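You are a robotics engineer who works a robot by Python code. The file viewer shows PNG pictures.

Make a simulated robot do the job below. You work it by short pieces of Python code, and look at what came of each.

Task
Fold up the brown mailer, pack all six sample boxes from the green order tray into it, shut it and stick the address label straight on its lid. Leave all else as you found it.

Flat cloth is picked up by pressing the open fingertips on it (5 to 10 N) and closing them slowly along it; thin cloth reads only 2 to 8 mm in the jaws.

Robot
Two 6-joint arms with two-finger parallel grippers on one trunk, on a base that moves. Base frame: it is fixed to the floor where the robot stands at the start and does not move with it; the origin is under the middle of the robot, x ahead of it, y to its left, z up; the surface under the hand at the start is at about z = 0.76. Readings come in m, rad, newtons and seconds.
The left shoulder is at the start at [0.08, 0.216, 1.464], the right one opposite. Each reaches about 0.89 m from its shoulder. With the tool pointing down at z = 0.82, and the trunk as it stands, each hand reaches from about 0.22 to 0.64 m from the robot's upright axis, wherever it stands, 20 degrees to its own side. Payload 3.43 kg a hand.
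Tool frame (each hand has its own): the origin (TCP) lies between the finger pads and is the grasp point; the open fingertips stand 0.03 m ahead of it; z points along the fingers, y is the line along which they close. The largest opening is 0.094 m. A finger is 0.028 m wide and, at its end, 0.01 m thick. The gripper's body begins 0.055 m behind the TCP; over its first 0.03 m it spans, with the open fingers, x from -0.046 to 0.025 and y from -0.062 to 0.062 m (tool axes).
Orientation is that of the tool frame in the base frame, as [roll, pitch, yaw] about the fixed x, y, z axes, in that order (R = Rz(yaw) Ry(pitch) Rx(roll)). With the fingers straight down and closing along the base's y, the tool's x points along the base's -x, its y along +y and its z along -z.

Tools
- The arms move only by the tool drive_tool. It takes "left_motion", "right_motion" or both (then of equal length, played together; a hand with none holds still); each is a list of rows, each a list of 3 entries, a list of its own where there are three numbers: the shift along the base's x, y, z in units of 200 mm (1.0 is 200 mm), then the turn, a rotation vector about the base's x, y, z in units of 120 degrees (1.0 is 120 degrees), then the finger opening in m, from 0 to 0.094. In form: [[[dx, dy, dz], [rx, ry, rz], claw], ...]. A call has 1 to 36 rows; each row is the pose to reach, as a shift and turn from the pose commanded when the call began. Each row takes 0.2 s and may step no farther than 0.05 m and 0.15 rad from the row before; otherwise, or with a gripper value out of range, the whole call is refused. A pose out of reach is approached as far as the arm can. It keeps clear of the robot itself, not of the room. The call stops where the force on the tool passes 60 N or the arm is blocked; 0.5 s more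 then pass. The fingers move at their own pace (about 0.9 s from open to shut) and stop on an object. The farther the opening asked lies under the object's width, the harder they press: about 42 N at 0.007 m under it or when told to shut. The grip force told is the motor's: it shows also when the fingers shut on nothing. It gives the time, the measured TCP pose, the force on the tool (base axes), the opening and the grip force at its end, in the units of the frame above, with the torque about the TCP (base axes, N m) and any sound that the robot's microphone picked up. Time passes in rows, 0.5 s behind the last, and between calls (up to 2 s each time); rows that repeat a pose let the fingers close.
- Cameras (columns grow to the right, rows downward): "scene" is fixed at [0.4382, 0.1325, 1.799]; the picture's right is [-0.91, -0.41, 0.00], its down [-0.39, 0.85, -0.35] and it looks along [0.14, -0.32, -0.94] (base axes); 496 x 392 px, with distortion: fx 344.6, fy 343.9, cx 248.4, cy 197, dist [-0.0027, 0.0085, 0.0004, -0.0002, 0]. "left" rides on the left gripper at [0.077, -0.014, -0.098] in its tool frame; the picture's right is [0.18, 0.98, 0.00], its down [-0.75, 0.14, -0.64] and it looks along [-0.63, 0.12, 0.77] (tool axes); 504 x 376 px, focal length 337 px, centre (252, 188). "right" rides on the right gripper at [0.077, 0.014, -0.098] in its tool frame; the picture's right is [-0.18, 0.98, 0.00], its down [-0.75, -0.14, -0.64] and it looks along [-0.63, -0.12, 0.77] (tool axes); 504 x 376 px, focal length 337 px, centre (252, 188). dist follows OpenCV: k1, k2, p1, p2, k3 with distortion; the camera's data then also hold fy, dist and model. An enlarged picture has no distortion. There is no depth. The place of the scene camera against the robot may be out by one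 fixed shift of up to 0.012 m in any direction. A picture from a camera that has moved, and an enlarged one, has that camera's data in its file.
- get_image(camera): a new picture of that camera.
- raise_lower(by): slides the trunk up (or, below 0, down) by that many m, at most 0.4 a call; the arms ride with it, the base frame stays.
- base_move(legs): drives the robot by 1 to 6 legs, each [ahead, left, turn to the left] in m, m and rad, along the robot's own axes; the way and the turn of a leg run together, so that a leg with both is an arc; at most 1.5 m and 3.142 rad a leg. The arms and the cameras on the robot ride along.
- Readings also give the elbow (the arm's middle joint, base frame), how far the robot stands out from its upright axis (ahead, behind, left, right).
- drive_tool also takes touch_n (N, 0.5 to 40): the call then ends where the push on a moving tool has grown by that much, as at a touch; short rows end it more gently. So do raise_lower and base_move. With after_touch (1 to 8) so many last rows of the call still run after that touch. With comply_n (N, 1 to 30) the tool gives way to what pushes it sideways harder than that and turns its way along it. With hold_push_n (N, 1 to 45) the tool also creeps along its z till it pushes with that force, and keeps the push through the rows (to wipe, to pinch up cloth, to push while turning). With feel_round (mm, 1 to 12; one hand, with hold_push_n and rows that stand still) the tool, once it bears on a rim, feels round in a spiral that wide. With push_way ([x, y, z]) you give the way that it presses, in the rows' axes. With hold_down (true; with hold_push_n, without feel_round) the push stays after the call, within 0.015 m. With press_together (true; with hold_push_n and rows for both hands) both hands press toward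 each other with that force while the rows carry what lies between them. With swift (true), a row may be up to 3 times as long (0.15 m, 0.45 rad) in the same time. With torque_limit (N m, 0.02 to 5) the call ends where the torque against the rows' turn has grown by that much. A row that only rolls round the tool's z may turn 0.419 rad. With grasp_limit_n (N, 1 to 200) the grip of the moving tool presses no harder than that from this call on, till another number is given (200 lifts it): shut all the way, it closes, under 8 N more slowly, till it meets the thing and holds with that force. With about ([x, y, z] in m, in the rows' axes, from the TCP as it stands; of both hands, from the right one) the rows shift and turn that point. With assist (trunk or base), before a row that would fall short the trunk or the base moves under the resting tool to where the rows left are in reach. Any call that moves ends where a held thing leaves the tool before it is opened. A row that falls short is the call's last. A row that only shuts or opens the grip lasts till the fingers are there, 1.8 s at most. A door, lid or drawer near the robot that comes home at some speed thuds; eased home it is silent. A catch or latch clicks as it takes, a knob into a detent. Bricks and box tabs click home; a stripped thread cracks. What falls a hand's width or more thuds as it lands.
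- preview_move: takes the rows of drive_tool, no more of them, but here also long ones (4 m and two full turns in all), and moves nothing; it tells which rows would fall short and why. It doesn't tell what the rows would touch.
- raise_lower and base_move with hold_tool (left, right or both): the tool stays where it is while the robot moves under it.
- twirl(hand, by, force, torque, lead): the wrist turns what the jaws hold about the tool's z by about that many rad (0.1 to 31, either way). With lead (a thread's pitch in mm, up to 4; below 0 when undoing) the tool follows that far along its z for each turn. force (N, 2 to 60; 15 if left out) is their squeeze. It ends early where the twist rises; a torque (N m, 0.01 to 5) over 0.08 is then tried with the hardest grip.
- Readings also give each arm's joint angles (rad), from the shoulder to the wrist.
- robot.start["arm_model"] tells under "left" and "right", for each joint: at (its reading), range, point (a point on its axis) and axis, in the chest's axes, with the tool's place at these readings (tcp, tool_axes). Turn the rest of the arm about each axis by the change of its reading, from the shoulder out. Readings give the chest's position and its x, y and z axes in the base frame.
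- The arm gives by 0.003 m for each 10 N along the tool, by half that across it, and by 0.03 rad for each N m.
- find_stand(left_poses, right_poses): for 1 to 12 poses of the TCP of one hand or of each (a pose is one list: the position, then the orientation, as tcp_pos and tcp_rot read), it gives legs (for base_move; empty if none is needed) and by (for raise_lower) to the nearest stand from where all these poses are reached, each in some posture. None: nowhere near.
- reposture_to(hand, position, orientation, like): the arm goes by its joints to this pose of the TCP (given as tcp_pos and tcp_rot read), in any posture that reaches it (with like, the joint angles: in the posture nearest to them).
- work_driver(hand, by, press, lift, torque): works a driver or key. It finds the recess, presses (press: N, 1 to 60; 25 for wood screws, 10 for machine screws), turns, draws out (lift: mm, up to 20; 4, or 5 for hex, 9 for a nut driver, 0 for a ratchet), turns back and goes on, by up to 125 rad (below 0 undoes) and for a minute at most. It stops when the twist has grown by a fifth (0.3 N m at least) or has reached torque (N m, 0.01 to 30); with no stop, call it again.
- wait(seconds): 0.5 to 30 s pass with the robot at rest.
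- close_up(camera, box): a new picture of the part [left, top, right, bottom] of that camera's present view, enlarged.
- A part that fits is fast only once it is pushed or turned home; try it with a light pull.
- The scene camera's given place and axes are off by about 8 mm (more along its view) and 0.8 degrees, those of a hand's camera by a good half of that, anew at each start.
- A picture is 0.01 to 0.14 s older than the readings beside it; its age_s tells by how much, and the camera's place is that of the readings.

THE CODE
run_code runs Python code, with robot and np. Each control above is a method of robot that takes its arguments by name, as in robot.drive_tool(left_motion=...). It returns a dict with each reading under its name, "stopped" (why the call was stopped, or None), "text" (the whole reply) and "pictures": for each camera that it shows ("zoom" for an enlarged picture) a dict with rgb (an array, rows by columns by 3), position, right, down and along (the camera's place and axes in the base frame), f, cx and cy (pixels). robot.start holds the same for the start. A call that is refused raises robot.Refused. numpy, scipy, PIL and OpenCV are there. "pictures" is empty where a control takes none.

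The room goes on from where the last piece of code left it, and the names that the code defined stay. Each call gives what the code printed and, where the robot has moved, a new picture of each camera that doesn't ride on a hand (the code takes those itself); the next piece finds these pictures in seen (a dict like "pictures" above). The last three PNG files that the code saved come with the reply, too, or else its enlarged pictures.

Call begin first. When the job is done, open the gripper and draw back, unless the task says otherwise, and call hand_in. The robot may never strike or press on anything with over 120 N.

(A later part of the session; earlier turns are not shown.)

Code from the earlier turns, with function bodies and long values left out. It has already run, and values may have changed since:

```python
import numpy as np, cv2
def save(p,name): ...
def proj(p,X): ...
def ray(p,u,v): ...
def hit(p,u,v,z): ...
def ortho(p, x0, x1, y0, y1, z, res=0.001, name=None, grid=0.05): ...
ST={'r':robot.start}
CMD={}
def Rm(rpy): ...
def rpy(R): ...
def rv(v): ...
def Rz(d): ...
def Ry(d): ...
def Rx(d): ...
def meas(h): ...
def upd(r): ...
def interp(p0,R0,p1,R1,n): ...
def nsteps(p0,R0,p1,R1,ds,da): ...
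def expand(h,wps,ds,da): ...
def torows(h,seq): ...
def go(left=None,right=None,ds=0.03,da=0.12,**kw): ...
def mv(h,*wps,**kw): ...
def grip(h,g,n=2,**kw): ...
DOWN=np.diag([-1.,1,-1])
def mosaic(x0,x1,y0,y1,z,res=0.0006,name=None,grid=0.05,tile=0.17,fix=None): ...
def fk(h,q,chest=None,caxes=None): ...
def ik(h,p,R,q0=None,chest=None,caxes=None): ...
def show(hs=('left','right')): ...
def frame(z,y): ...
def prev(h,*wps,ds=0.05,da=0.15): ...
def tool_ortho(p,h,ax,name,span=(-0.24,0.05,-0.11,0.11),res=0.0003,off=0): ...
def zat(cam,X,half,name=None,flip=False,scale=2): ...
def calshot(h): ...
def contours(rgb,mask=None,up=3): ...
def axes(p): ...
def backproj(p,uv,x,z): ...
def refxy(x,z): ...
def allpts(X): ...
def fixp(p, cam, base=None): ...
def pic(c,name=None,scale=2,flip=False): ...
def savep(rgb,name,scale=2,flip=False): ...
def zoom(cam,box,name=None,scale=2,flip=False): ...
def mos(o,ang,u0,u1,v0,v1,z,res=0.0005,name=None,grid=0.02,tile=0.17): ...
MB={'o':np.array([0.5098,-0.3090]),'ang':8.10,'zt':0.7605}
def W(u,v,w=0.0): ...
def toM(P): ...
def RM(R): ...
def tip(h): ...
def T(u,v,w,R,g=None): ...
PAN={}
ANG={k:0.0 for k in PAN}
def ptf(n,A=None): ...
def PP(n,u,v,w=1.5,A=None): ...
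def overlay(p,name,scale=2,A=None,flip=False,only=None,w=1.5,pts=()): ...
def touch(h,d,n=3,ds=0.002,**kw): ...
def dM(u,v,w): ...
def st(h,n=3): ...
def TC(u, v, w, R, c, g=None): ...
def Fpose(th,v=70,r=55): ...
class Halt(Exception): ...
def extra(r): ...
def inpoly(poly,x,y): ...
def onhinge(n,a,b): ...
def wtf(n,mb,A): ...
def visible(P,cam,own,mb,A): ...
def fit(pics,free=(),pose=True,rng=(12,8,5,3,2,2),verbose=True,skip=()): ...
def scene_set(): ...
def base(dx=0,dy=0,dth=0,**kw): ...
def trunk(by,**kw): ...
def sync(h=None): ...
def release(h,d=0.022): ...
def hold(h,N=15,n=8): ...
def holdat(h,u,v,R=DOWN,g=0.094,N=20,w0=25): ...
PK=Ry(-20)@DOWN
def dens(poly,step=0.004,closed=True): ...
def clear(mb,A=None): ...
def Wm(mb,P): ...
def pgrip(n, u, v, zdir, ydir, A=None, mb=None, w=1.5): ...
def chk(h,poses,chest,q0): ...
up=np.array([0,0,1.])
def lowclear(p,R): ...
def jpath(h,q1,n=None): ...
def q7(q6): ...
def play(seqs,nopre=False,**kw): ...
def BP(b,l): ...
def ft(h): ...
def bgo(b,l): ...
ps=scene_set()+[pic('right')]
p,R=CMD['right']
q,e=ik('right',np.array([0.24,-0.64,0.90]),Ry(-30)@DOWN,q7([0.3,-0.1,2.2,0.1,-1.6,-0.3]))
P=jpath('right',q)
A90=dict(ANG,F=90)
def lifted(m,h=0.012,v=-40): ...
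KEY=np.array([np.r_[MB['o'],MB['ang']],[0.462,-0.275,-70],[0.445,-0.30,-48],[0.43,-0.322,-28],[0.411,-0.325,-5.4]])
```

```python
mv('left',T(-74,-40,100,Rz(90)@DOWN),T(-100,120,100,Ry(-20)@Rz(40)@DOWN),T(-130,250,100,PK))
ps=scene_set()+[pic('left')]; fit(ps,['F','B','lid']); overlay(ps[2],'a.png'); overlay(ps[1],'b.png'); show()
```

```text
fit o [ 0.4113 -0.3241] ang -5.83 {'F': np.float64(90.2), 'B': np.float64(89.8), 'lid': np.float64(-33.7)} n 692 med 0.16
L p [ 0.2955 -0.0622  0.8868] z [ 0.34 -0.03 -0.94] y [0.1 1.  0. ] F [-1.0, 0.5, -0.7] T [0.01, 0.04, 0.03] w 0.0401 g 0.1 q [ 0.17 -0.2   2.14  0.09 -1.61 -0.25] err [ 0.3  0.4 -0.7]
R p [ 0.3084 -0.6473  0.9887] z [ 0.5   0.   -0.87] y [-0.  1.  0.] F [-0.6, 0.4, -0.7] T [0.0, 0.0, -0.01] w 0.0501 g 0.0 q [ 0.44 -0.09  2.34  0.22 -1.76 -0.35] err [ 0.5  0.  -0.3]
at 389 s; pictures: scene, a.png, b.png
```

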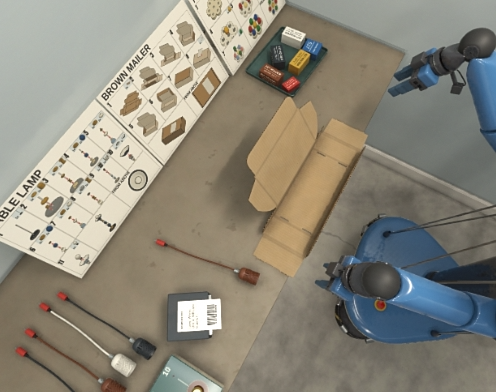

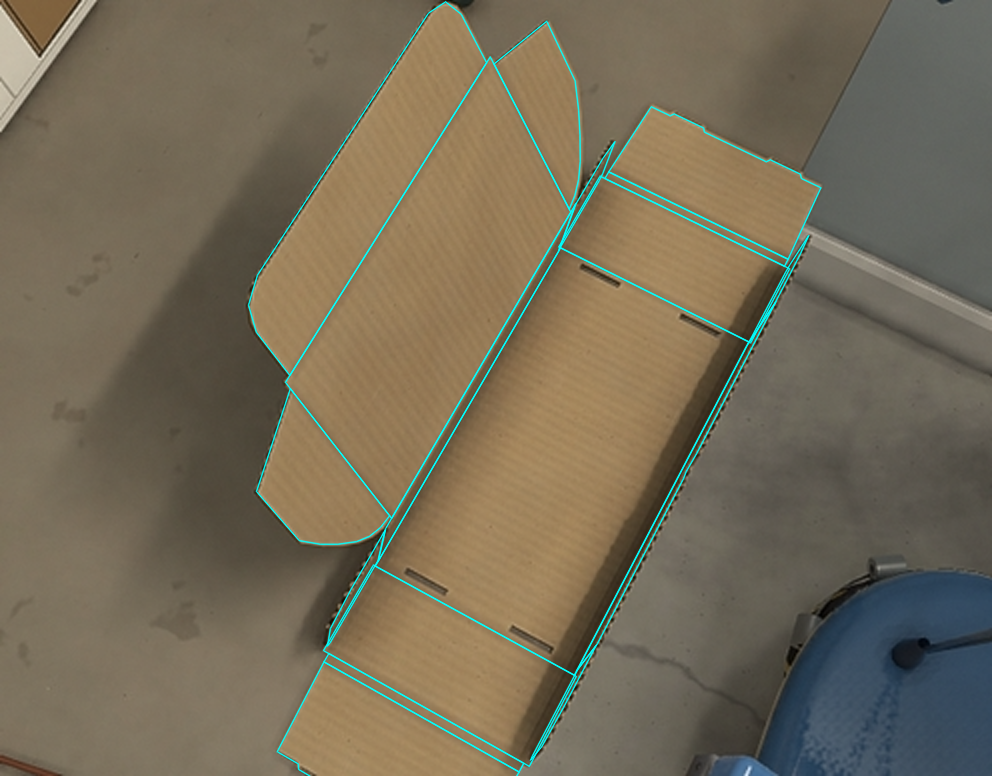

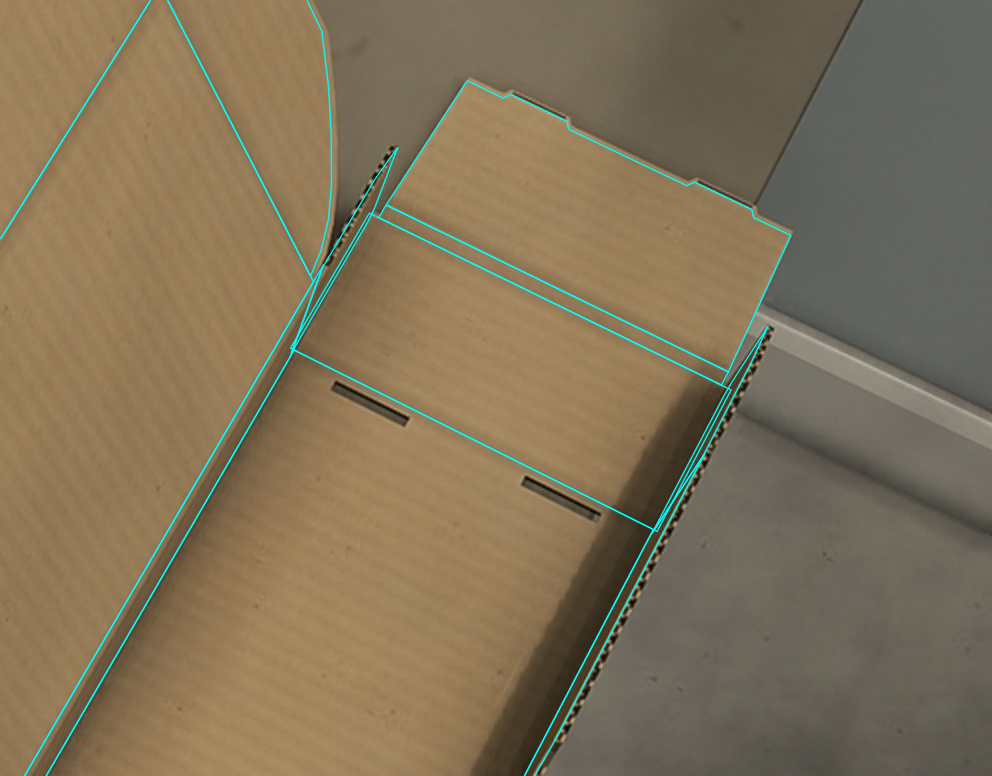

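```python
GRID={}
for n in PAN:
    o=np.array(PAN[n][3],float); U,V=np.meshgrid(np.arange(o[:,0].min(),o[:,0].max(),5),np.arange(o[:,1].min(),o[:,1].max(),5))
    U=U.ravel(); V=V.ravel(); k=inpoly(o,U,V); P=np.vstack([np.c_[U[k],V[k]],dens(o,2.5)]); GRID[n]=np.c_[P,np.full(len(P),1.5)]
def sdbox(P,lo,hi):
    c=(np.array(lo)+hi)/2; h=np.abs(np.array(hi)-lo)/2; q=np.abs(P-c)-h
    return np.linalg.norm(np.maximum(q,0),axis=1)+np.minimum(q.max(1),0)
def sdcap(P,a,b,r):
    a=np.array(a,float); d=np.array(b,float)-a; t=np.clip((P-a)@d/(d@d),0,1); return np.linalg.norm(P-a-t[:,None]*d,axis=1)-r
def handsd(P,g):
    g=g*1000/2; Q=P.copy(); Q[:,1]=np.abs(Q[:,1])
    return {'tip':sdbox(Q,[-14,g,2],[14,g+10,30]),'fing':sdbox(Q,[-14.5,g-3,-55],[14.5,g+14.5,4]),
      'body':np.minimum(np.minimum(sdbox(P,[-26,-49,-107],[26,49,-54]),sdbox(Q,[-15,0,-66],[15,g+16,-44 if 0 else -54])),sdbox(P,[-47,-17,-96],[-25,17,-56])),
      'wrist':np.minimum(sdcap(P,[0,0,-125],[0,0,-180],37),sdcap(P,[0,0,-204],[0,0,-206],48)),
      'cam':np.minimum(sdbox(P,[68,-32,-132],[104,32,-92]),sdbox(P,[30,-22,-140],[75,22,-110]))}
def coll(p,R,g,A=None,thr=12,skip=('base',)):
    mb=np.r_[MB['o'],MB['ang']]; out={}
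    for n in PAN:
        if n in skip: continue
        Rr,t=wtf(n,mb,A or ANG); P=((GRID[n]@Rr.T+t)-p)@R*1000
        for k,d in handsd(P,g).items():
            m=d.min()-1.5
            if m<thr: out[n+':'+k]=int(round(m))
    return out
def support(R,nrm,g=0.0,rear=True):
    # distance from the tool axis to the farthest finger corner in direction -nrm (M axes, mm)
    y=g*500+(14.5 if rear else 10); return abs(R[:,0]@nrm)*14+abs(R[:,1]@nrm)*y
def earpose(fb,s,th,R,r=46,w=12,gap=0):
    # fb=-1 front, +1 back; s=+1 left, -1 right
    t=np.radians(th); d=np.array([-fb*np.sin(t),s*np.cos(t),0]); n=np.array([fb*np.cos(t),s*np.sin(t),0])
    c=np.array([fb*74.5,s*135.5,w])+d*r+n*(2+gap+support(R,n,rear=False))
    return T(*c,R,0.0)
for th in (-5,0,30,60,90,110,131):
    P=earpose(-1,1,th,DOWN); print(th,np.round(toM(P[0])),coll(P[0],P[1],0,dict(ANG,eFL=max(th,0))))
def Rback(s,th):
    k=np.clip(1-th/70,0,1); return Rx(-s*22*k)@Ry(-8*k)@DOWN
for th in (-6,0,15,30,60,90,110,131):
    P=earpose(1,1,th,Rback(1,th),r=52); print(th,np.round(toM(P[0])),np.round(P[1][:,2],2),coll(P[0],P[1],0,dict(ANG,eFL=90,eBL=max(th,0)),thr=20))
```

```text
-5 [-95. 180.  42.] {'eFL:tip': 6, 'eFL:fing': 5, 'SL:tip': 10}
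0 [-91. 182.  42.] {'eFL:tip': 1, 'eFL:fing': 1, 'SL:tip': 9}
30 [-68. 185.  42.] {'eFL:tip': 1, 'eFL:fing': -1, 'SL:tip': 9}
60 [-43. 174.  42.] {'eFL:tip': 2, 'eFL:fing': -3, 'SL:tip': 9}
90 [-29. 148.  42.] {'eFL:tip': 0, 'eFL:fing': -4, 'SL:tip': 9}
110 [-26. 135.  42.] {'eFL:tip': 0, 'eFL:fing': -3, 'SL:tip': 9}
131 [-27. 119.  42.] {'eFL:tip': 1, 'eFL:fing': -3}
-6 [ 92. 197.  40.] [ 0.1  -0.38 -0.92] {'eBL:tip': 3, 'eBL:fing': 0, 'SL:tip': 7, 'TL:tip': 16, 'DL:body': -7}
0 [ 86. 199.  40.] [ 0.1  -0.38 -0.92] {'eBL:tip': -3, 'eBL:fing': -6, 'SL:tip': 4, 'TL:tip': 12, 'IL:tip': 17, 'DL:body': -3}
15 [ 75. 199.  40.] [ 0.08 -0.3  -0.95] {'eBL:tip': 0, 'eBL:fing': -2, 'SL:tip': 5, 'TL:tip': 8, 'IL:tip': 14, 'DL:body': 2}
30 [ 63. 197.  41.] [ 0.06 -0.22 -0.97] {'eBL:tip': 1, 'eBL:fing': 0, 'SL:tip': 6, 'TL:tip': 9, 'IL:tip': 14, 'DL:body': 10}
60 [ 38. 178.  42.] [ 0.01 -0.06 -1.  ] {'eBL:tip': 1, 'eBL:fing': -1, 'SL:tip': 8, 'DL:body': 8}
90 [ 22. 148.  42.] [ 0.  0. -1.] {'lid:body': 19, 'eFL:tip': 11, 'eFL:fing': 11, 'eBL:tip': 0, 'eBL:fing': -4, 'SL:tip': 9, 'DL:body': 18}
110 [ 20. 133.  42.] [ 0.  0. -1.] {'eFL:tip': 9, 'eFL:fing': 8, 'eBL:tip': 1, 'eBL:fing': -3, 'SL:tip': 9}
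131 [ 23. 116.  42.] [ 0.  0. -1.] {'lid:body': 18, 'eFL:tip': 15, 'eFL:fing': 12, 'eBL:tip': 1, 'eBL:fing': -3, 'SL:tip': 16, 'DL:body': 18}
at 389 s; pictures: none, as the robot has not moved
```

```python
mv('right',T(-60,-200,110,PK,0.094),T(0,-55,100,DOWN)); holdat('right',0,-55,N=20)
grip('left',0.0,4)
P=earpose(-1,1,-12,DOWN)
mv('left',(P[0]+0.08*up,P[1])); mv('left',P,ds=0.015)
def eargo(h,fb,s,a,b,Rf,r=46,step=4):
    mv(h,*[earpose(fb,s,t,Rf(s,t),r=r) for t in np.linspace(a,b,int(abs(b-a)/step)+2)]); print(b,end=''); ft(h)
RD=lambda s,t:DOWN
eargo('left',-1,1,-12,45,RD); eargo('left',-1,1,45,90,RD); eargo('left',-1,1,90,126,RD)
ANG['eFL']=130; ps=scene_set()+[pic('left')]; fit(ps,['eFL','F']); overlay(ps[3],'a.png',flip=True)
eargo('left',-1,1,126,65,RD)
ANG['eFL']=90; ps=scene_set()+[pic('left')]; fit(ps,['eFL','F']); overlay(ps[3],'b.png',flip=True); overlay(ps[0],'c.png')
```

```text
hold right [ -1.2 -54.1   2.5] [-1.5, -2.7, 20.1] []
45   F(M) [-7.6 10.8  2.2] T(M) [0.13 0.07 0.07] w 0.0 err [-3.1  4.4  1.8]
90   F(M) [-7.3 15.9  3.2] T(M) [0.17 0.03 0.13] w 0.0 err [-4.3  5.3  1.1]
126   F(M) [-3.9 19.5 -3.4] T(M) [0.16 0.19 0.24] w 0.0 err [-2.8  7.9 -1.1]
fit o [ 0.412  -0.3239] ang -6.95 {'eFL': np.float64(122.8), 'F': np.float64(83.3)} n 86 med 0.33
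65   F(M) [-0.7 -0.7  0.4] T(M) [ 0.   -0.01  0.01] w 0.0 err [-1.  -2.   1.2]
fit o [ 0.4086 -0.3218] ang -5.94 {'eFL': np.float64(96.0), 'F': np.float64(95.9)} n 67 med 0.68
at 417 s; pictures: scene, a.png, b.png, c.png
```

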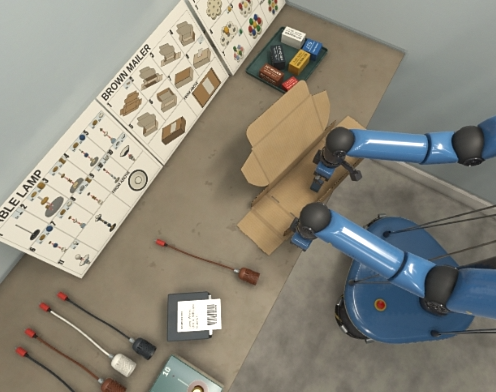

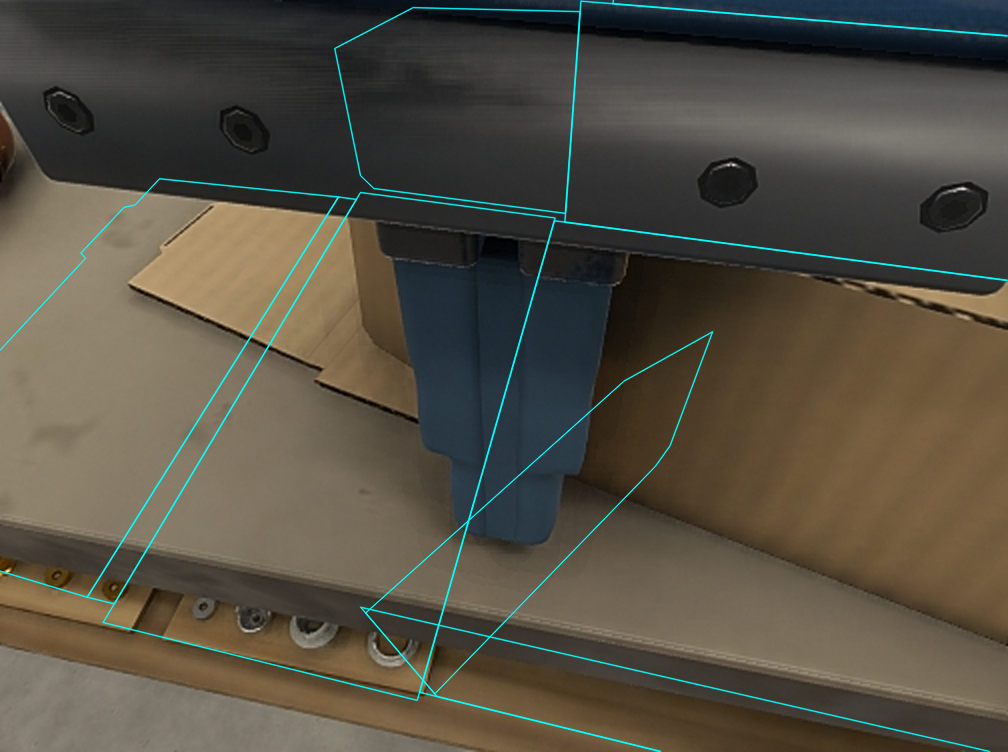

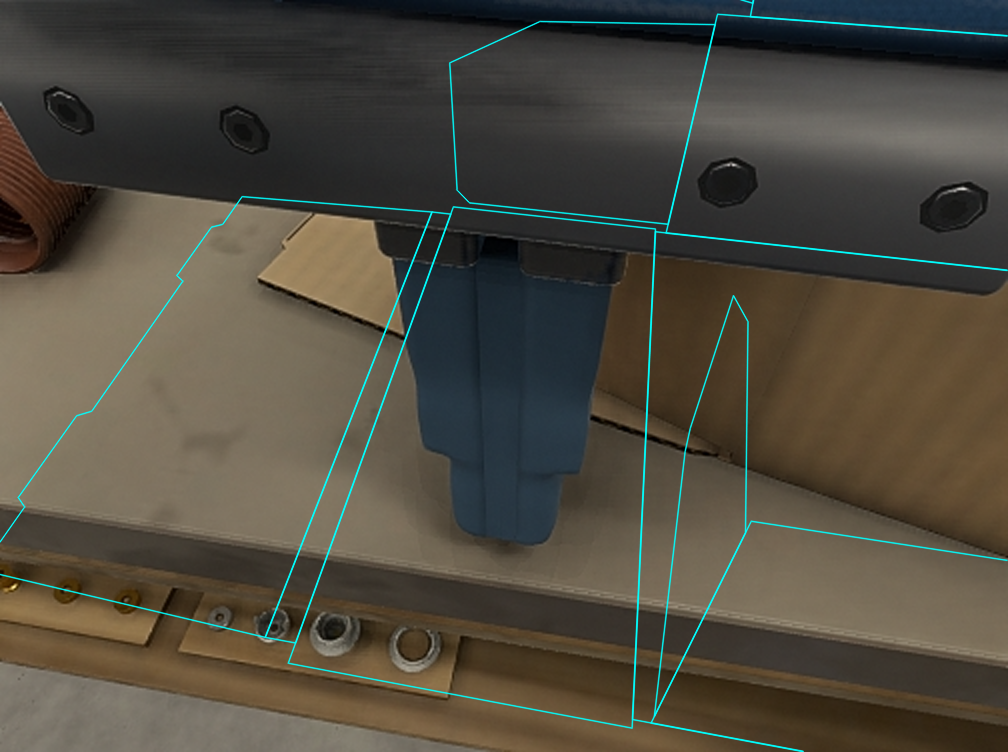

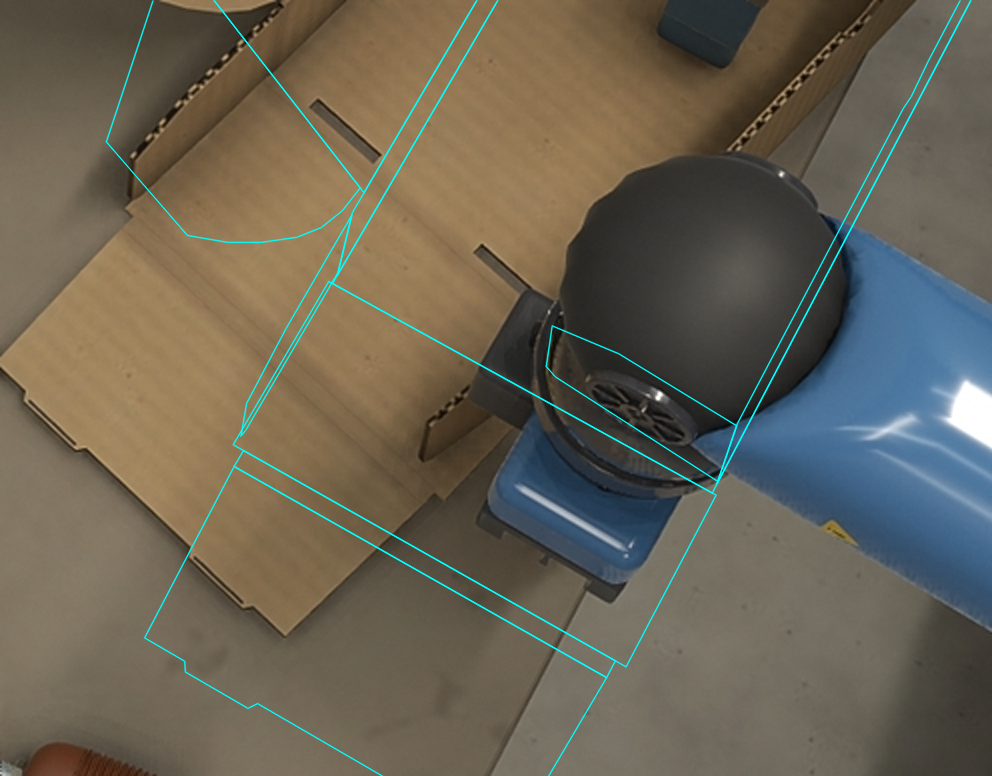

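```python
p,R=CMD['left']; mv('left',(p+[-0.015,0.005,0],R),(p+[-0.04,0.06,0.08],Ry(-10)@R))
release('right')
ANG['eFL']=8; ANG['F']=90; MB['ang']=-23; MB['o']=np.array([0.437,-0.345])
ps=scene_set(); fit(ps,['F','B','lid','eFL'],rng=(20,15,12,8,5,3,2,2))
ps=scene_set()+[pic('left')]; fit(ps,['F','B','lid','eFL'])
overlay(ps[2],'a.png'); overlay(ps[3],'b.png',flip=True)
zat('left',W(-74,170,10),70,'c.png',flip=True)
```

```text
fit o [ 0.4308 -0.3549] ang -19.55 {'F': np.float64(95.5), 'B': np.float64(90.3), 'lid': np.float64(-34.1), 'eFL': np.float64(9.2)} n 617 med 0.2
fit o [ 0.4308 -0.355 ] ang -19.55 {'F': np.float64(95.4), 'B': np.float64(90.2), 'lid': np.float64(-33.8), 'eFL': np.float64(9.1)} n 696 med 0.19
at 419 s; pictures: scene, a.png, b.png, c.png
```

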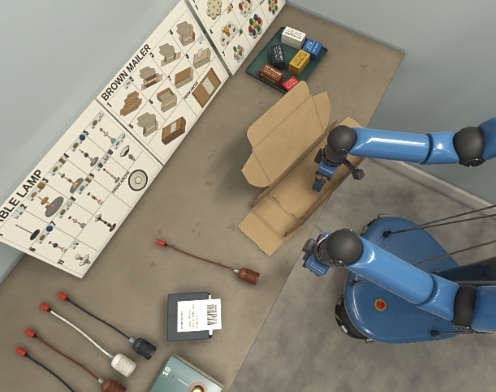

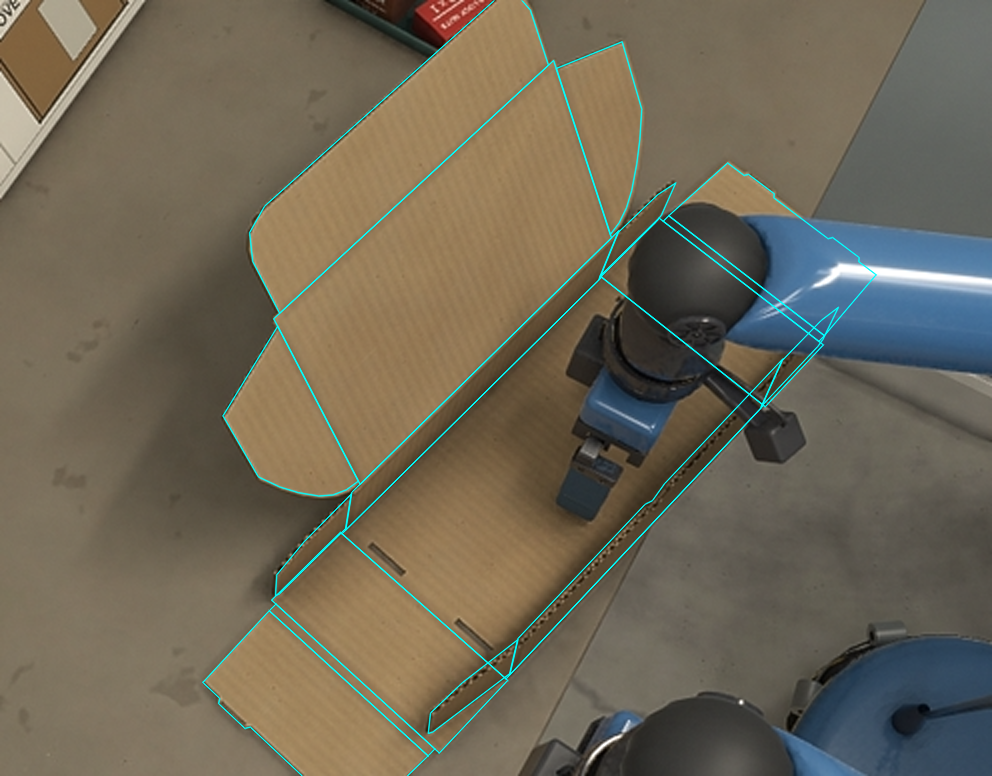

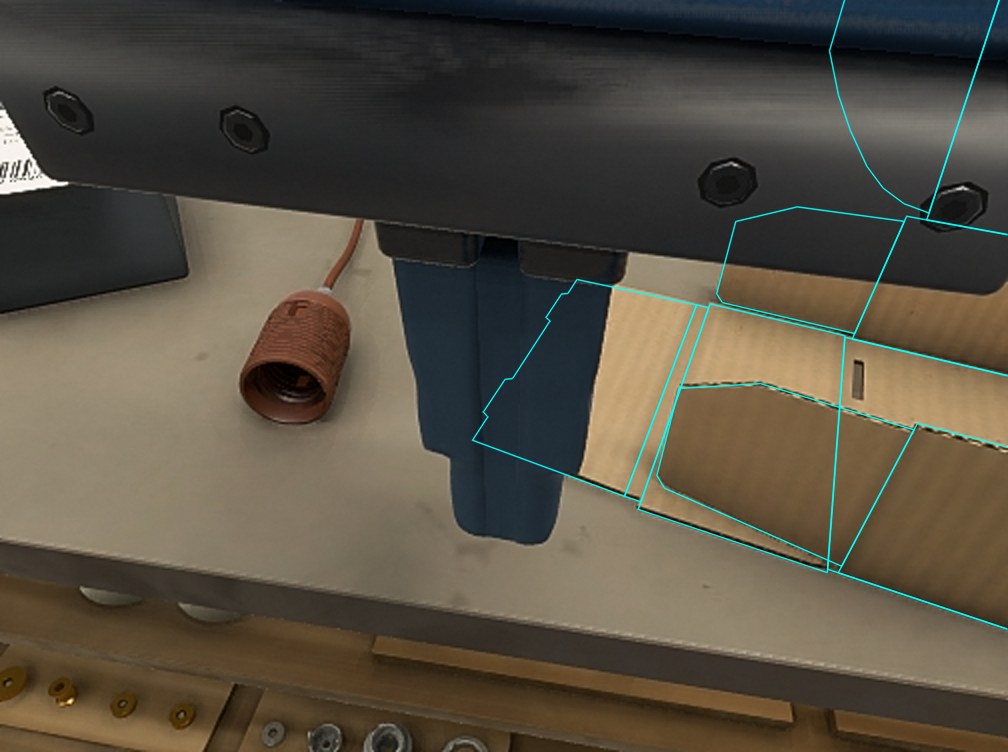

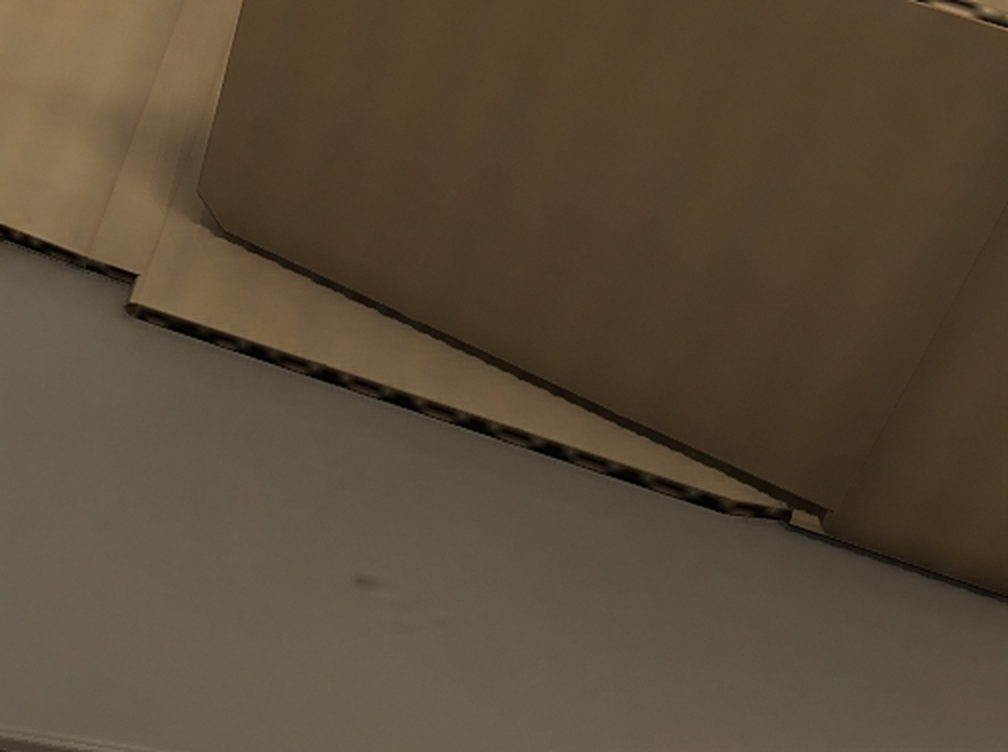

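```python
def EP(n,wall,th,tilt=0,yd=-1,r=35,dep=21):
    fb=-1 if n[1]=='F' else 1; s=1 if n[2]=='L' else -1; t=np.radians(tilt)
    A=dict(ANG); A[n]=th; A[n[1]]=wall
    return pgrip(n,fb*(138-dep),s*(135.5+r),[-fb*np.cos(t),-s*np.sin(t),0],[0,0,yd],A=A),A
def guard(h,wps,lim=7,chunk=4,**kw):
    # run in short pieces, halting if the force grows
    for i in range(0,len(wps),chunk):
        mv(h,*wps[i:i+chunk],**kw); F=np.linalg.norm(ST['r'][h+'_force'])
        if F>lim: ft(h); raise Halt('force %.1f at piece %d'%(F,i))
for th,wl in ((9,95),(9,86),(45,86),(90,86),(131,86)):
    P,A=EP('eFL',wl,th); print(th,np.round(toM(P[0])),np.round(P[1][:,0],2),coll(*P,0.003,A))
mv('right',T(0,-60,25,DOWN)); holdat('right',0,-60,N=22)
P,A=EP('eFL',ANG['F'],ANG['eFL'])
mv('left',T(-110,200,105,Rz(45)@DOWN,0.03),(P[0]+0.045*up,P[1],0.03)); mv('left',P,ds=0.012)
overlay(pic('left'),'a.png',flip=True)
grip('left',0.0,4,grasp_limit_n=25); ft('left')
```

```text
9 [-62. 170.  74.] [-0.48 -0.88  0.01] {'eFL:tip': 0, 'eFL:fing': 3}
9 [-74. 170.  75.] [-0.48 -0.88 -0.01] {'eFL:tip': 0, 'eFL:fing': 3}
45 [-54. 160.  76.] [-0.9  -0.43 -0.05] {'eFL:tip': 0, 'eFL:fing': 3}
90 [-44. 136.  77.] [-0.94  0.33 -0.07] {'eFL:tip': 0, 'eFL:fing': 3}
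131 [-53. 113.  76.] [-0.49  0.87 -0.05] {'F:tip': 7, 'F:fing': 4, 'eFL:tip': 0, 'eFL:fing': 3}
   hold right [ -0.  -59.4   3.9] [-4.6, -2.1, 20.7] []
   F(M) [1.  2.2 0.4] T(M) [-0.02 -0.09  0.02] w 0.002 err [-0.6  0.3 -0.6]
at 430 s; pictures: scene, a.png
```

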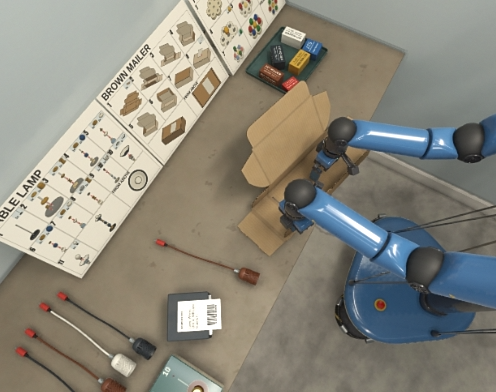

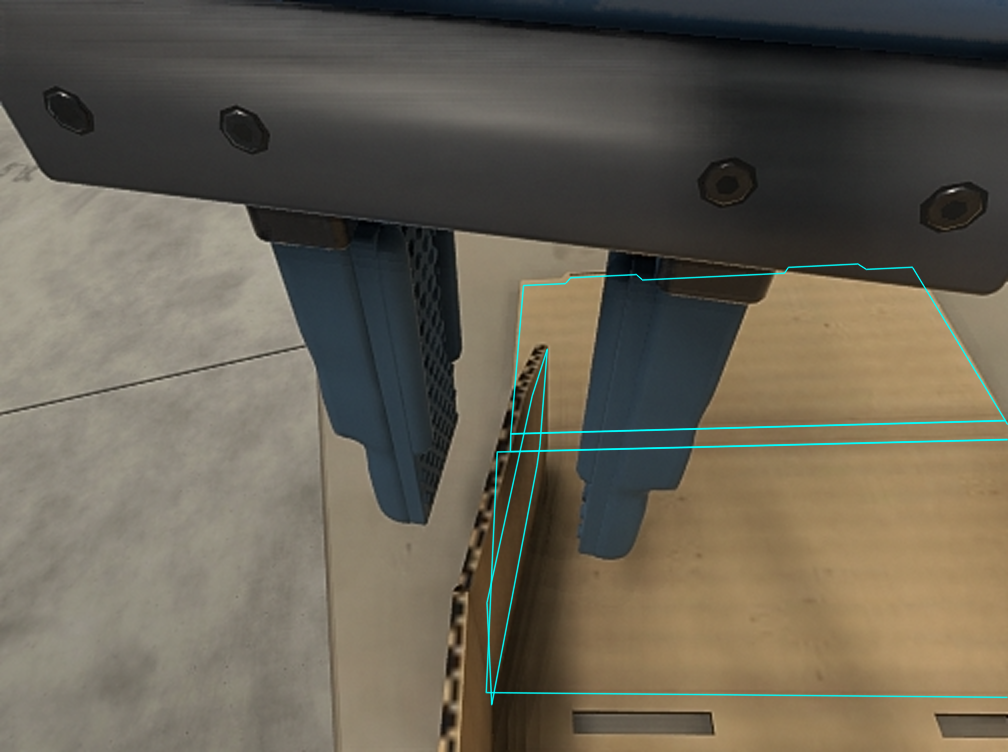

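```python
def earswing(h,n,path,lim=9,**kw):
    wps=[]
    for (w0,t0),(w1,t1) in zip(path[:-1],path[1:]):
        k=int(max(abs(w1-w0)/1.5,abs(t1-t0)/5))+1
        wps+=[EP(n,w0+(w1-w0)*i/k,t0+(t1-t0)*i/k,**kw)[0] for i in range(1,k+1)]
    guard(h,wps,lim=lim,chunk=6); print(path[-1],end=''); ft(h)
earswing('left','eFL',[(95,9),(86,12),(86,45)])
earswing('left','eFL',[(86,45),(86,90)])
earswing('left','eFL',[(86,90),(86,133)])
ANG['F']=86; ANG['eFL']=132
overlay(pic('left'),'a.png',flip=True)
earswing('left','eFL',[(86,133),(87,92),(89,90)])
grip('left',0.035,3); ft('left')
ANG['F']=89; ANG['eFL']=90
ps=scene_set()+[pic('left')]; fit(ps,['eFL']); overlay(ps[3],'b.png',flip=True); overlay(ps[0],'c.png')
```

```text
(86, 45)   F(M) [ 0.9  3.8 -0.7] T(M) [ 0.07 -0.07  0.  ] w 0.002 err [ 0.7 -0.   0.3]
(86, 90)   F(M) [1.4 3.  0.4] T(M) [-0.05 -0.05 -0.08] w 0.002 err [0.2 0.6 0.3]
(86, 133)   F(M) [ 0.6 -0.1 -0.2] T(M) [-0.07 -0.02  0.  ] w 0.002 err [-0.4 -0.4  0.5]
(89, 90)   F(M) [ 0.9  1.4 -0.6] T(M) [-0.07 -0.06 -0.04] w 0.002 err [ 1.2 -0.2  0.7]
   F(M) [-0.2  1.  -0.3] T(M) [-0.02 -0.01  0.  ] w 0.035 err [-0.4  0.2 -0.2]
fit o [ 0.4311 -0.3548] ang -19.58 {'eFL': np.float64(89.4)} n 518 med 0.39
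at 444 s; pictures: scene, a.png, b.png, c.png
```

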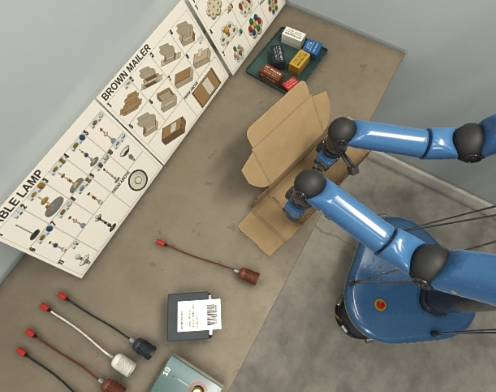

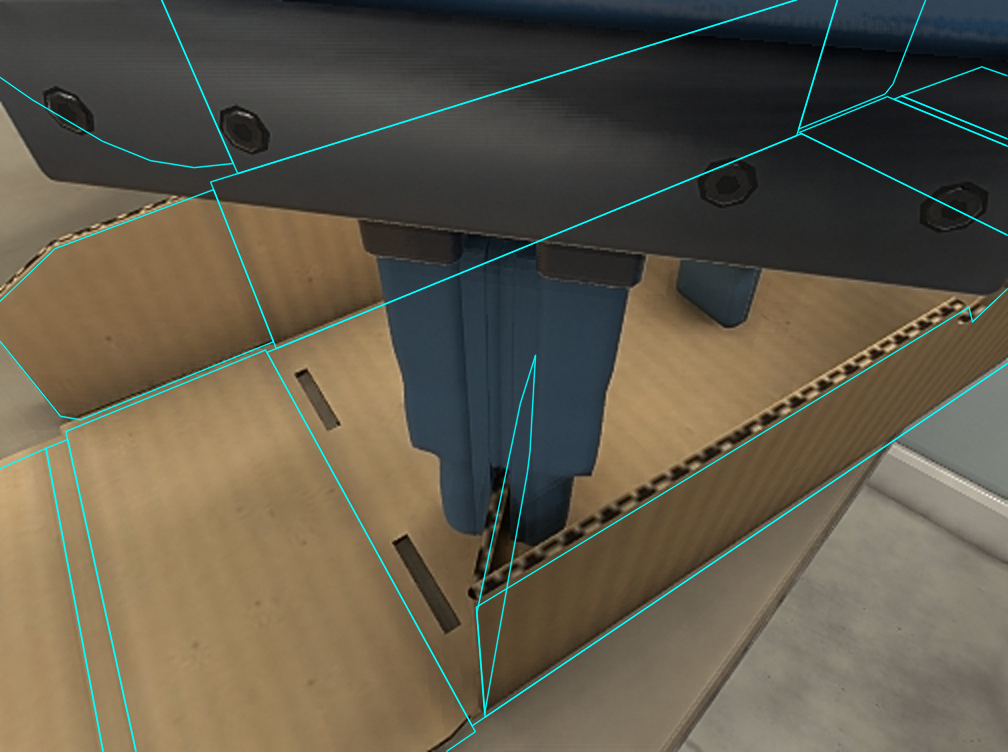

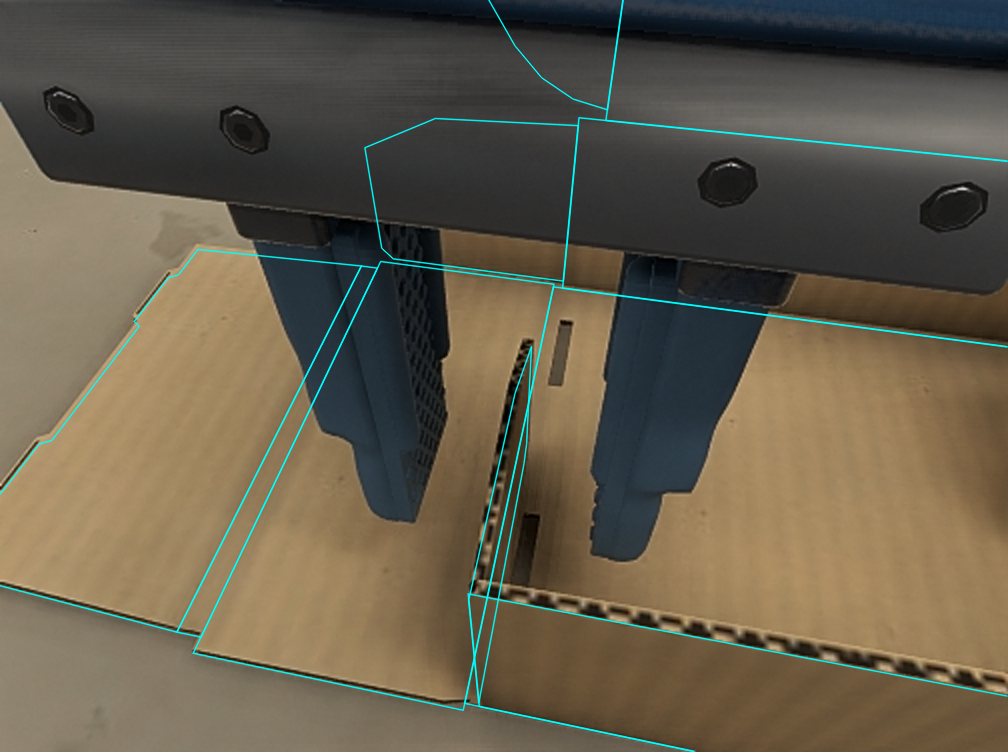

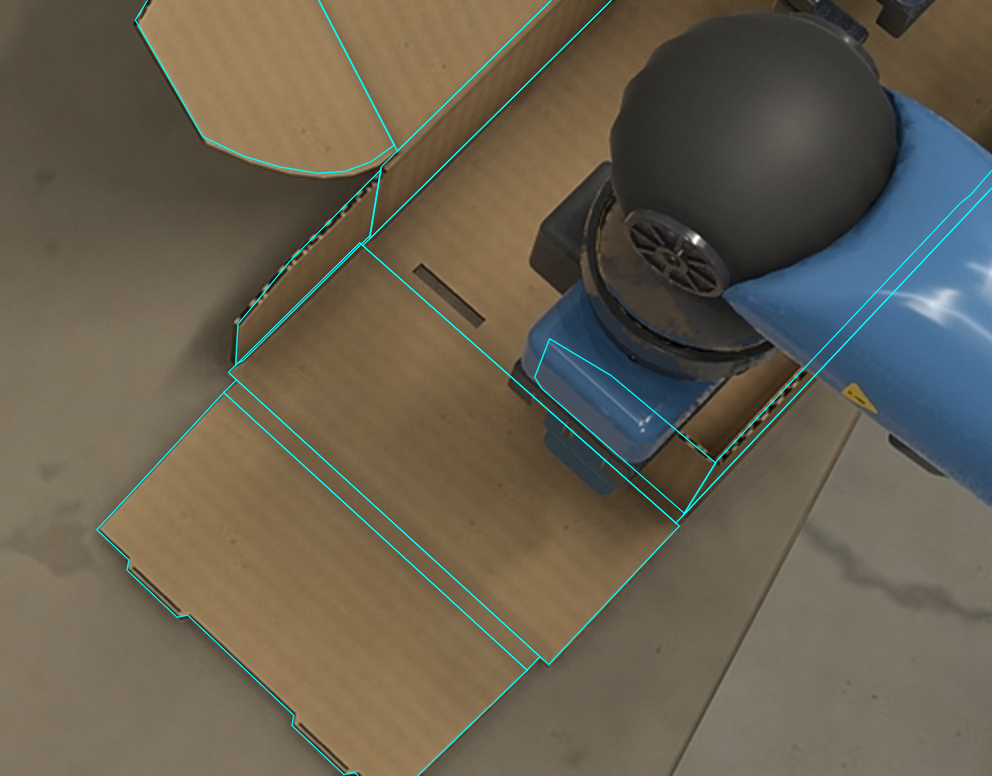

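```python
p,R=CMD['left']; mv('left',(p+0.05*up,R))
for yd in (1,-1):
  for tilt in (0,15,35,45):
    for th in (0,50,75,131):
        P,A=EP('eBL',86,th,tilt=tilt,yd=yd,r=33,dep=19 if tilt<20 else 15); 
        c=coll(*P,0.025,A,thr=15); c={k:v for k,v in c.items() if not k.startswith('eBL')}
        print(yd,tilt,th,np.round(P[1][:,0]@Rz(MB['ang']),2),c)
```

```text
1 0 0 [-0. -1.  0.] {'lid:body': 13, 'DL:tip': 7, 'DL:fing': -10, 'DL:body': -6}
1 0 50 [ 0.76 -0.64 -0.05] {'lid:cam': -4, 'tuck:cam': 4, 'DL:tip': 14, 'DL:fing': 10, 'DL:body': 11, 'DL:cam': 3}
1 0 75 [ 0.96 -0.26 -0.07] {'lid:cam': -4, 'tuck:cam': 8, 'DL:cam': -6}
1 0 131 [ 0.75  0.66 -0.05] {'B:tip': -1, 'B:fing': 1, 'lid:tip': -1, 'lid:fing': -2, 'lid:body': 10, 'lid:cam': 15, 'DL:tip': 14, 'DL:fing': 13, 'DL:cam': -5}
1 15 0 [ 0.02 -0.97  0.26] {'DL:tip': 8, 'DL:fing': -6, 'DL:body': -6}
1 15 50 [ 0.76 -0.62  0.21] {}
1 15 75 [ 0.95 -0.25  0.19] {}
1 15 131 [0.75 0.63 0.21] {'B:tip': -1, 'B:fing': 5, 'lid:tip': 2, 'lid:fing': 3}
1 35 0 [ 0.04 -0.82  0.57] {'DL:tip': 12, 'DL:fing': 10, 'DL:body': 8}
1 35 50 [ 0.67 -0.53  0.53] {}
1 35 75 [ 0.83 -0.21  0.52] {}
1 35 131 [0.66 0.54 0.53] {'B:tip': 1, 'B:fing': 13, 'lid:tip': 5, 'lid:fing': 12}
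1 45 0 [ 0.05 -0.71  0.71] {}
1 45 50 [ 0.59 -0.45  0.67] {}
1 45 75 [ 0.73 -0.18  0.66] {}
1 45 131 [0.58 0.46 0.67] {'B:tip': 2, 'B:fing': 15, 'lid:tip': 6, 'lid:fing': 15}
-1 0 0 [0. 1. 0.] {'lid:body': 13, 'DL:tip': 7, 'DL:fing': -10, 'DL:body': -6}
-1 0 50 [-0.76  0.64  0.05] {'DL:tip': 14, 'DL:fing': 10, 'DL:body': 11}
-1 0 75 [-0.96  0.26  0.07] {}
-1 0 131 [-0.75 -0.66  0.05] {'B:tip': -1, 'B:fing': 1, 'lid:tip': -1, 'lid:fing': -2, 'lid:body': 10, 'DL:tip': 14, 'DL:fing': 13}
-1 15 0 [-0.02  0.97 -0.26] {'DL:tip': 8, 'DL:fing': -6, 'DL:body': -6}
-1 15 50 [-0.76  0.62 -0.21] {}
-1 15 75 [-0.95  0.25 -0.19] {}
-1 15 131 [-0.75 -0.63 -0.21] {'B:tip': -1, 'B:fing': 5, 'lid:tip': 2, 'lid:fing': 3}
-1 35 0 [-0.04  0.82 -0.57] {'DL:tip': 12, 'DL:fing': 10, 'DL:body': 8}
-1 35 50 [-0.67  0.53 -0.53] {}
-1 35 75 [-0.83  0.21 -0.52] {}
-1 35 131 [-0.66 -0.54 -0.53] {'B:tip': 1, 'B:fing': 13, 'lid:tip': 5, 'lid:fing': 12}
-1 45 0 [-0.05  0.71 -0.71] {}
-1 45 50 [-0.59  0.45 -0.67] {}
-1 45 75 [-0.73  0.18 -0.66] {}
-1 45 131 [-0.58 -0.46 -0.67] {'F:cam': 3, 'B:tip': 2, 'B:fing': 15, 'lid:tip': 6, 'lid:fing': 15}
at 444 s; pictures: scene
```

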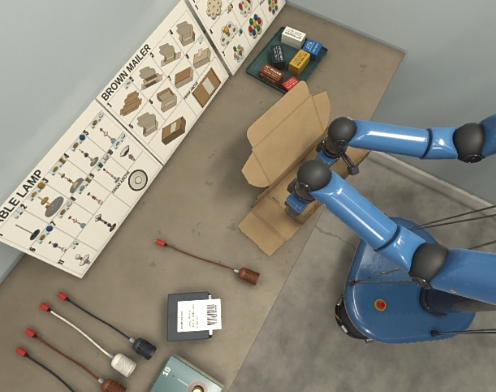

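```python
release('right'); mv('left',T(-20,200,100,Rz(-10)@PK))
base(0.09,hold_tool='right'); trunk(-0.03,hold_tool='both'); show()
ps=scene_set(); fit(ps,['B','lid'])
K1=dict(tilt=42,yd=-1,r=33,dep=15)
P,A=EP('eBL',ANG['B'],0,**K1)
pre=(P[0]-0.045*P[1][:,2],P[1],0.025)
print([coll(P[0]-d*P[1][:,2],P[1],0.025,A) for d in (0.045,0.02,0)])
mid=T(40,250,110,Rz(-50)@Ry(-5)@DOWN,0.025)
for p,R,g in expand('left',[mid,pre],0.03,0.12): 
    c=coll(p,R,0.03,thr=15)
    if c: print(np.round(toM(p)),c)
prev('left',mid,pre,P,*[EP('eBL',86,t,**K1)[0] for t in (20,40,60,80)])
```

```text
base [-0.034, -0.3117, 0.0] None []
trunk [-0.0354, -0.3177, 1.3329] None []
L p [ 0.5596 -0.1566  0.8877] z [ 0.29 -0.16 -0.94] y [0.49 0.87 0.  ] F [-0.6, 0.7, 0.4] T [-0.01, 0.02, 0.0] w 0.035 g 0.1 q [-0.04  0.31  1.64  0.15 -1.64 -0.44] err [0. 0. 0.]
R p [ 0.41   -0.4125  0.8038] z [-0.  0. -1.] y [ 0.34  0.94 -0.  ] F [0.8, 0.3, 0.4] T [-0.02, 0.01, 0.0] w 0.0936 g 0.0 q [-0.32  0.08  1.71  0.   -1.79  0.66] err [0. 0. 0.]
fit o [ 0.431  -0.3549] ang -19.48 {'B': np.float64(90.7), 'lid': np.float64(-34.7)} n 299 med 0.18
[{}, {'eBL:tip': 11}, {'eBL:tip': 11, 'eBL:fing': 9}]
every row is in reach
at 451 s; pictures: scene, 607_zoom.png, 608_zoom.png, 609_zoom.png
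```

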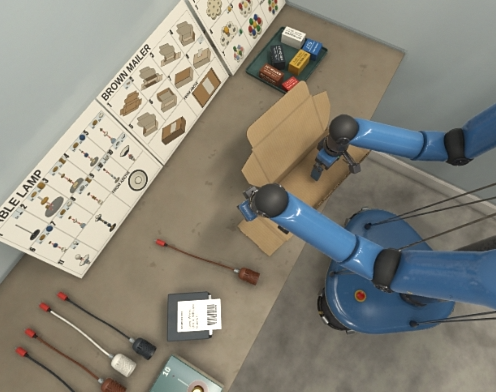

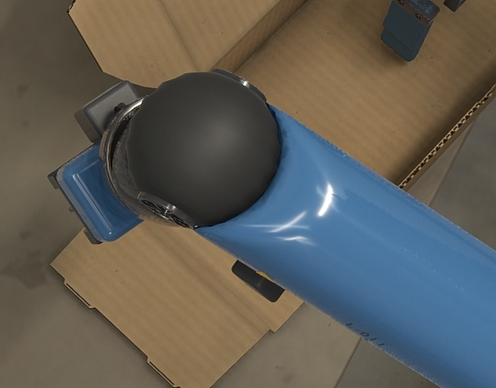

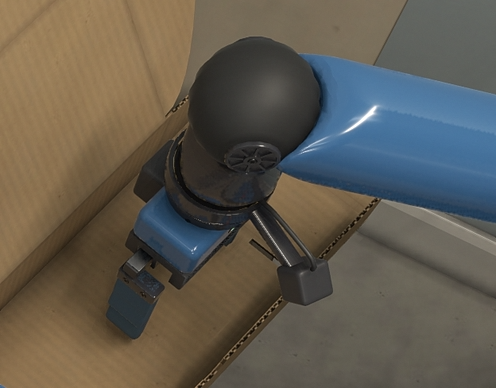

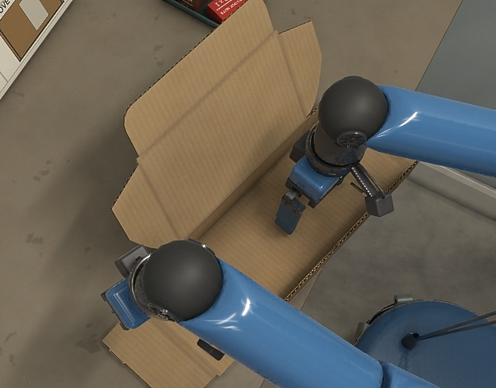

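```python
holdat('right',0,-60,N=20,w0=12)
mv('left',mid,pre); mv('left',P,ds=0.012)
overlay(pic('left'),'a.png',flip=True)
grip('left',0.0,4,grasp_limit_n=25); ft('left')
earswing('left','eBL',[(ANG['B'],0),(86,3),(86,76)],**K1)
earswing('left','eBL',[(86,76),(88,55)],**K1)
grip('left',0.03,3); ft('left')
ANG['eBL']=50; ANG['B']=90
ps=scene_set()+[pic('left')]; fit(ps,['eBL']); overlay(ps[3],'b.png',flip=True)
```

```text
hold right [ -1.2 -58.7   2.1] [-3.4, -3.3, 18.7] []
   F(M) [-0.4  1.9  0.3] T(M) [ 0.    0.02 -0.05] w 0.0018 err [ 0.2  1.4 -1.4]
(86, 76)   F(M) [-0.6  2.  -2. ] T(M) [-0.    0.13  0.07] w 0.0018 err [-0.3  0.6  0.4]
(88, 55)   F(M) [-1.7  3.   0.1] T(M) [-0.02  0.05  0.07] w 0.0018 err [-0.5  1.5  0.1]
   F(M) [ 0.4 -1.   0.6] T(M) [-0.02  0.   -0.02] w 0.0301 err [-0.   0.8 -0.2]
fit o [ 0.4348 -0.3572] ang -18.82 {'eBL': np.float64(-104.1)} n 322 med 0.72
at 470 s; pictures: scene, a.png, b.png
```

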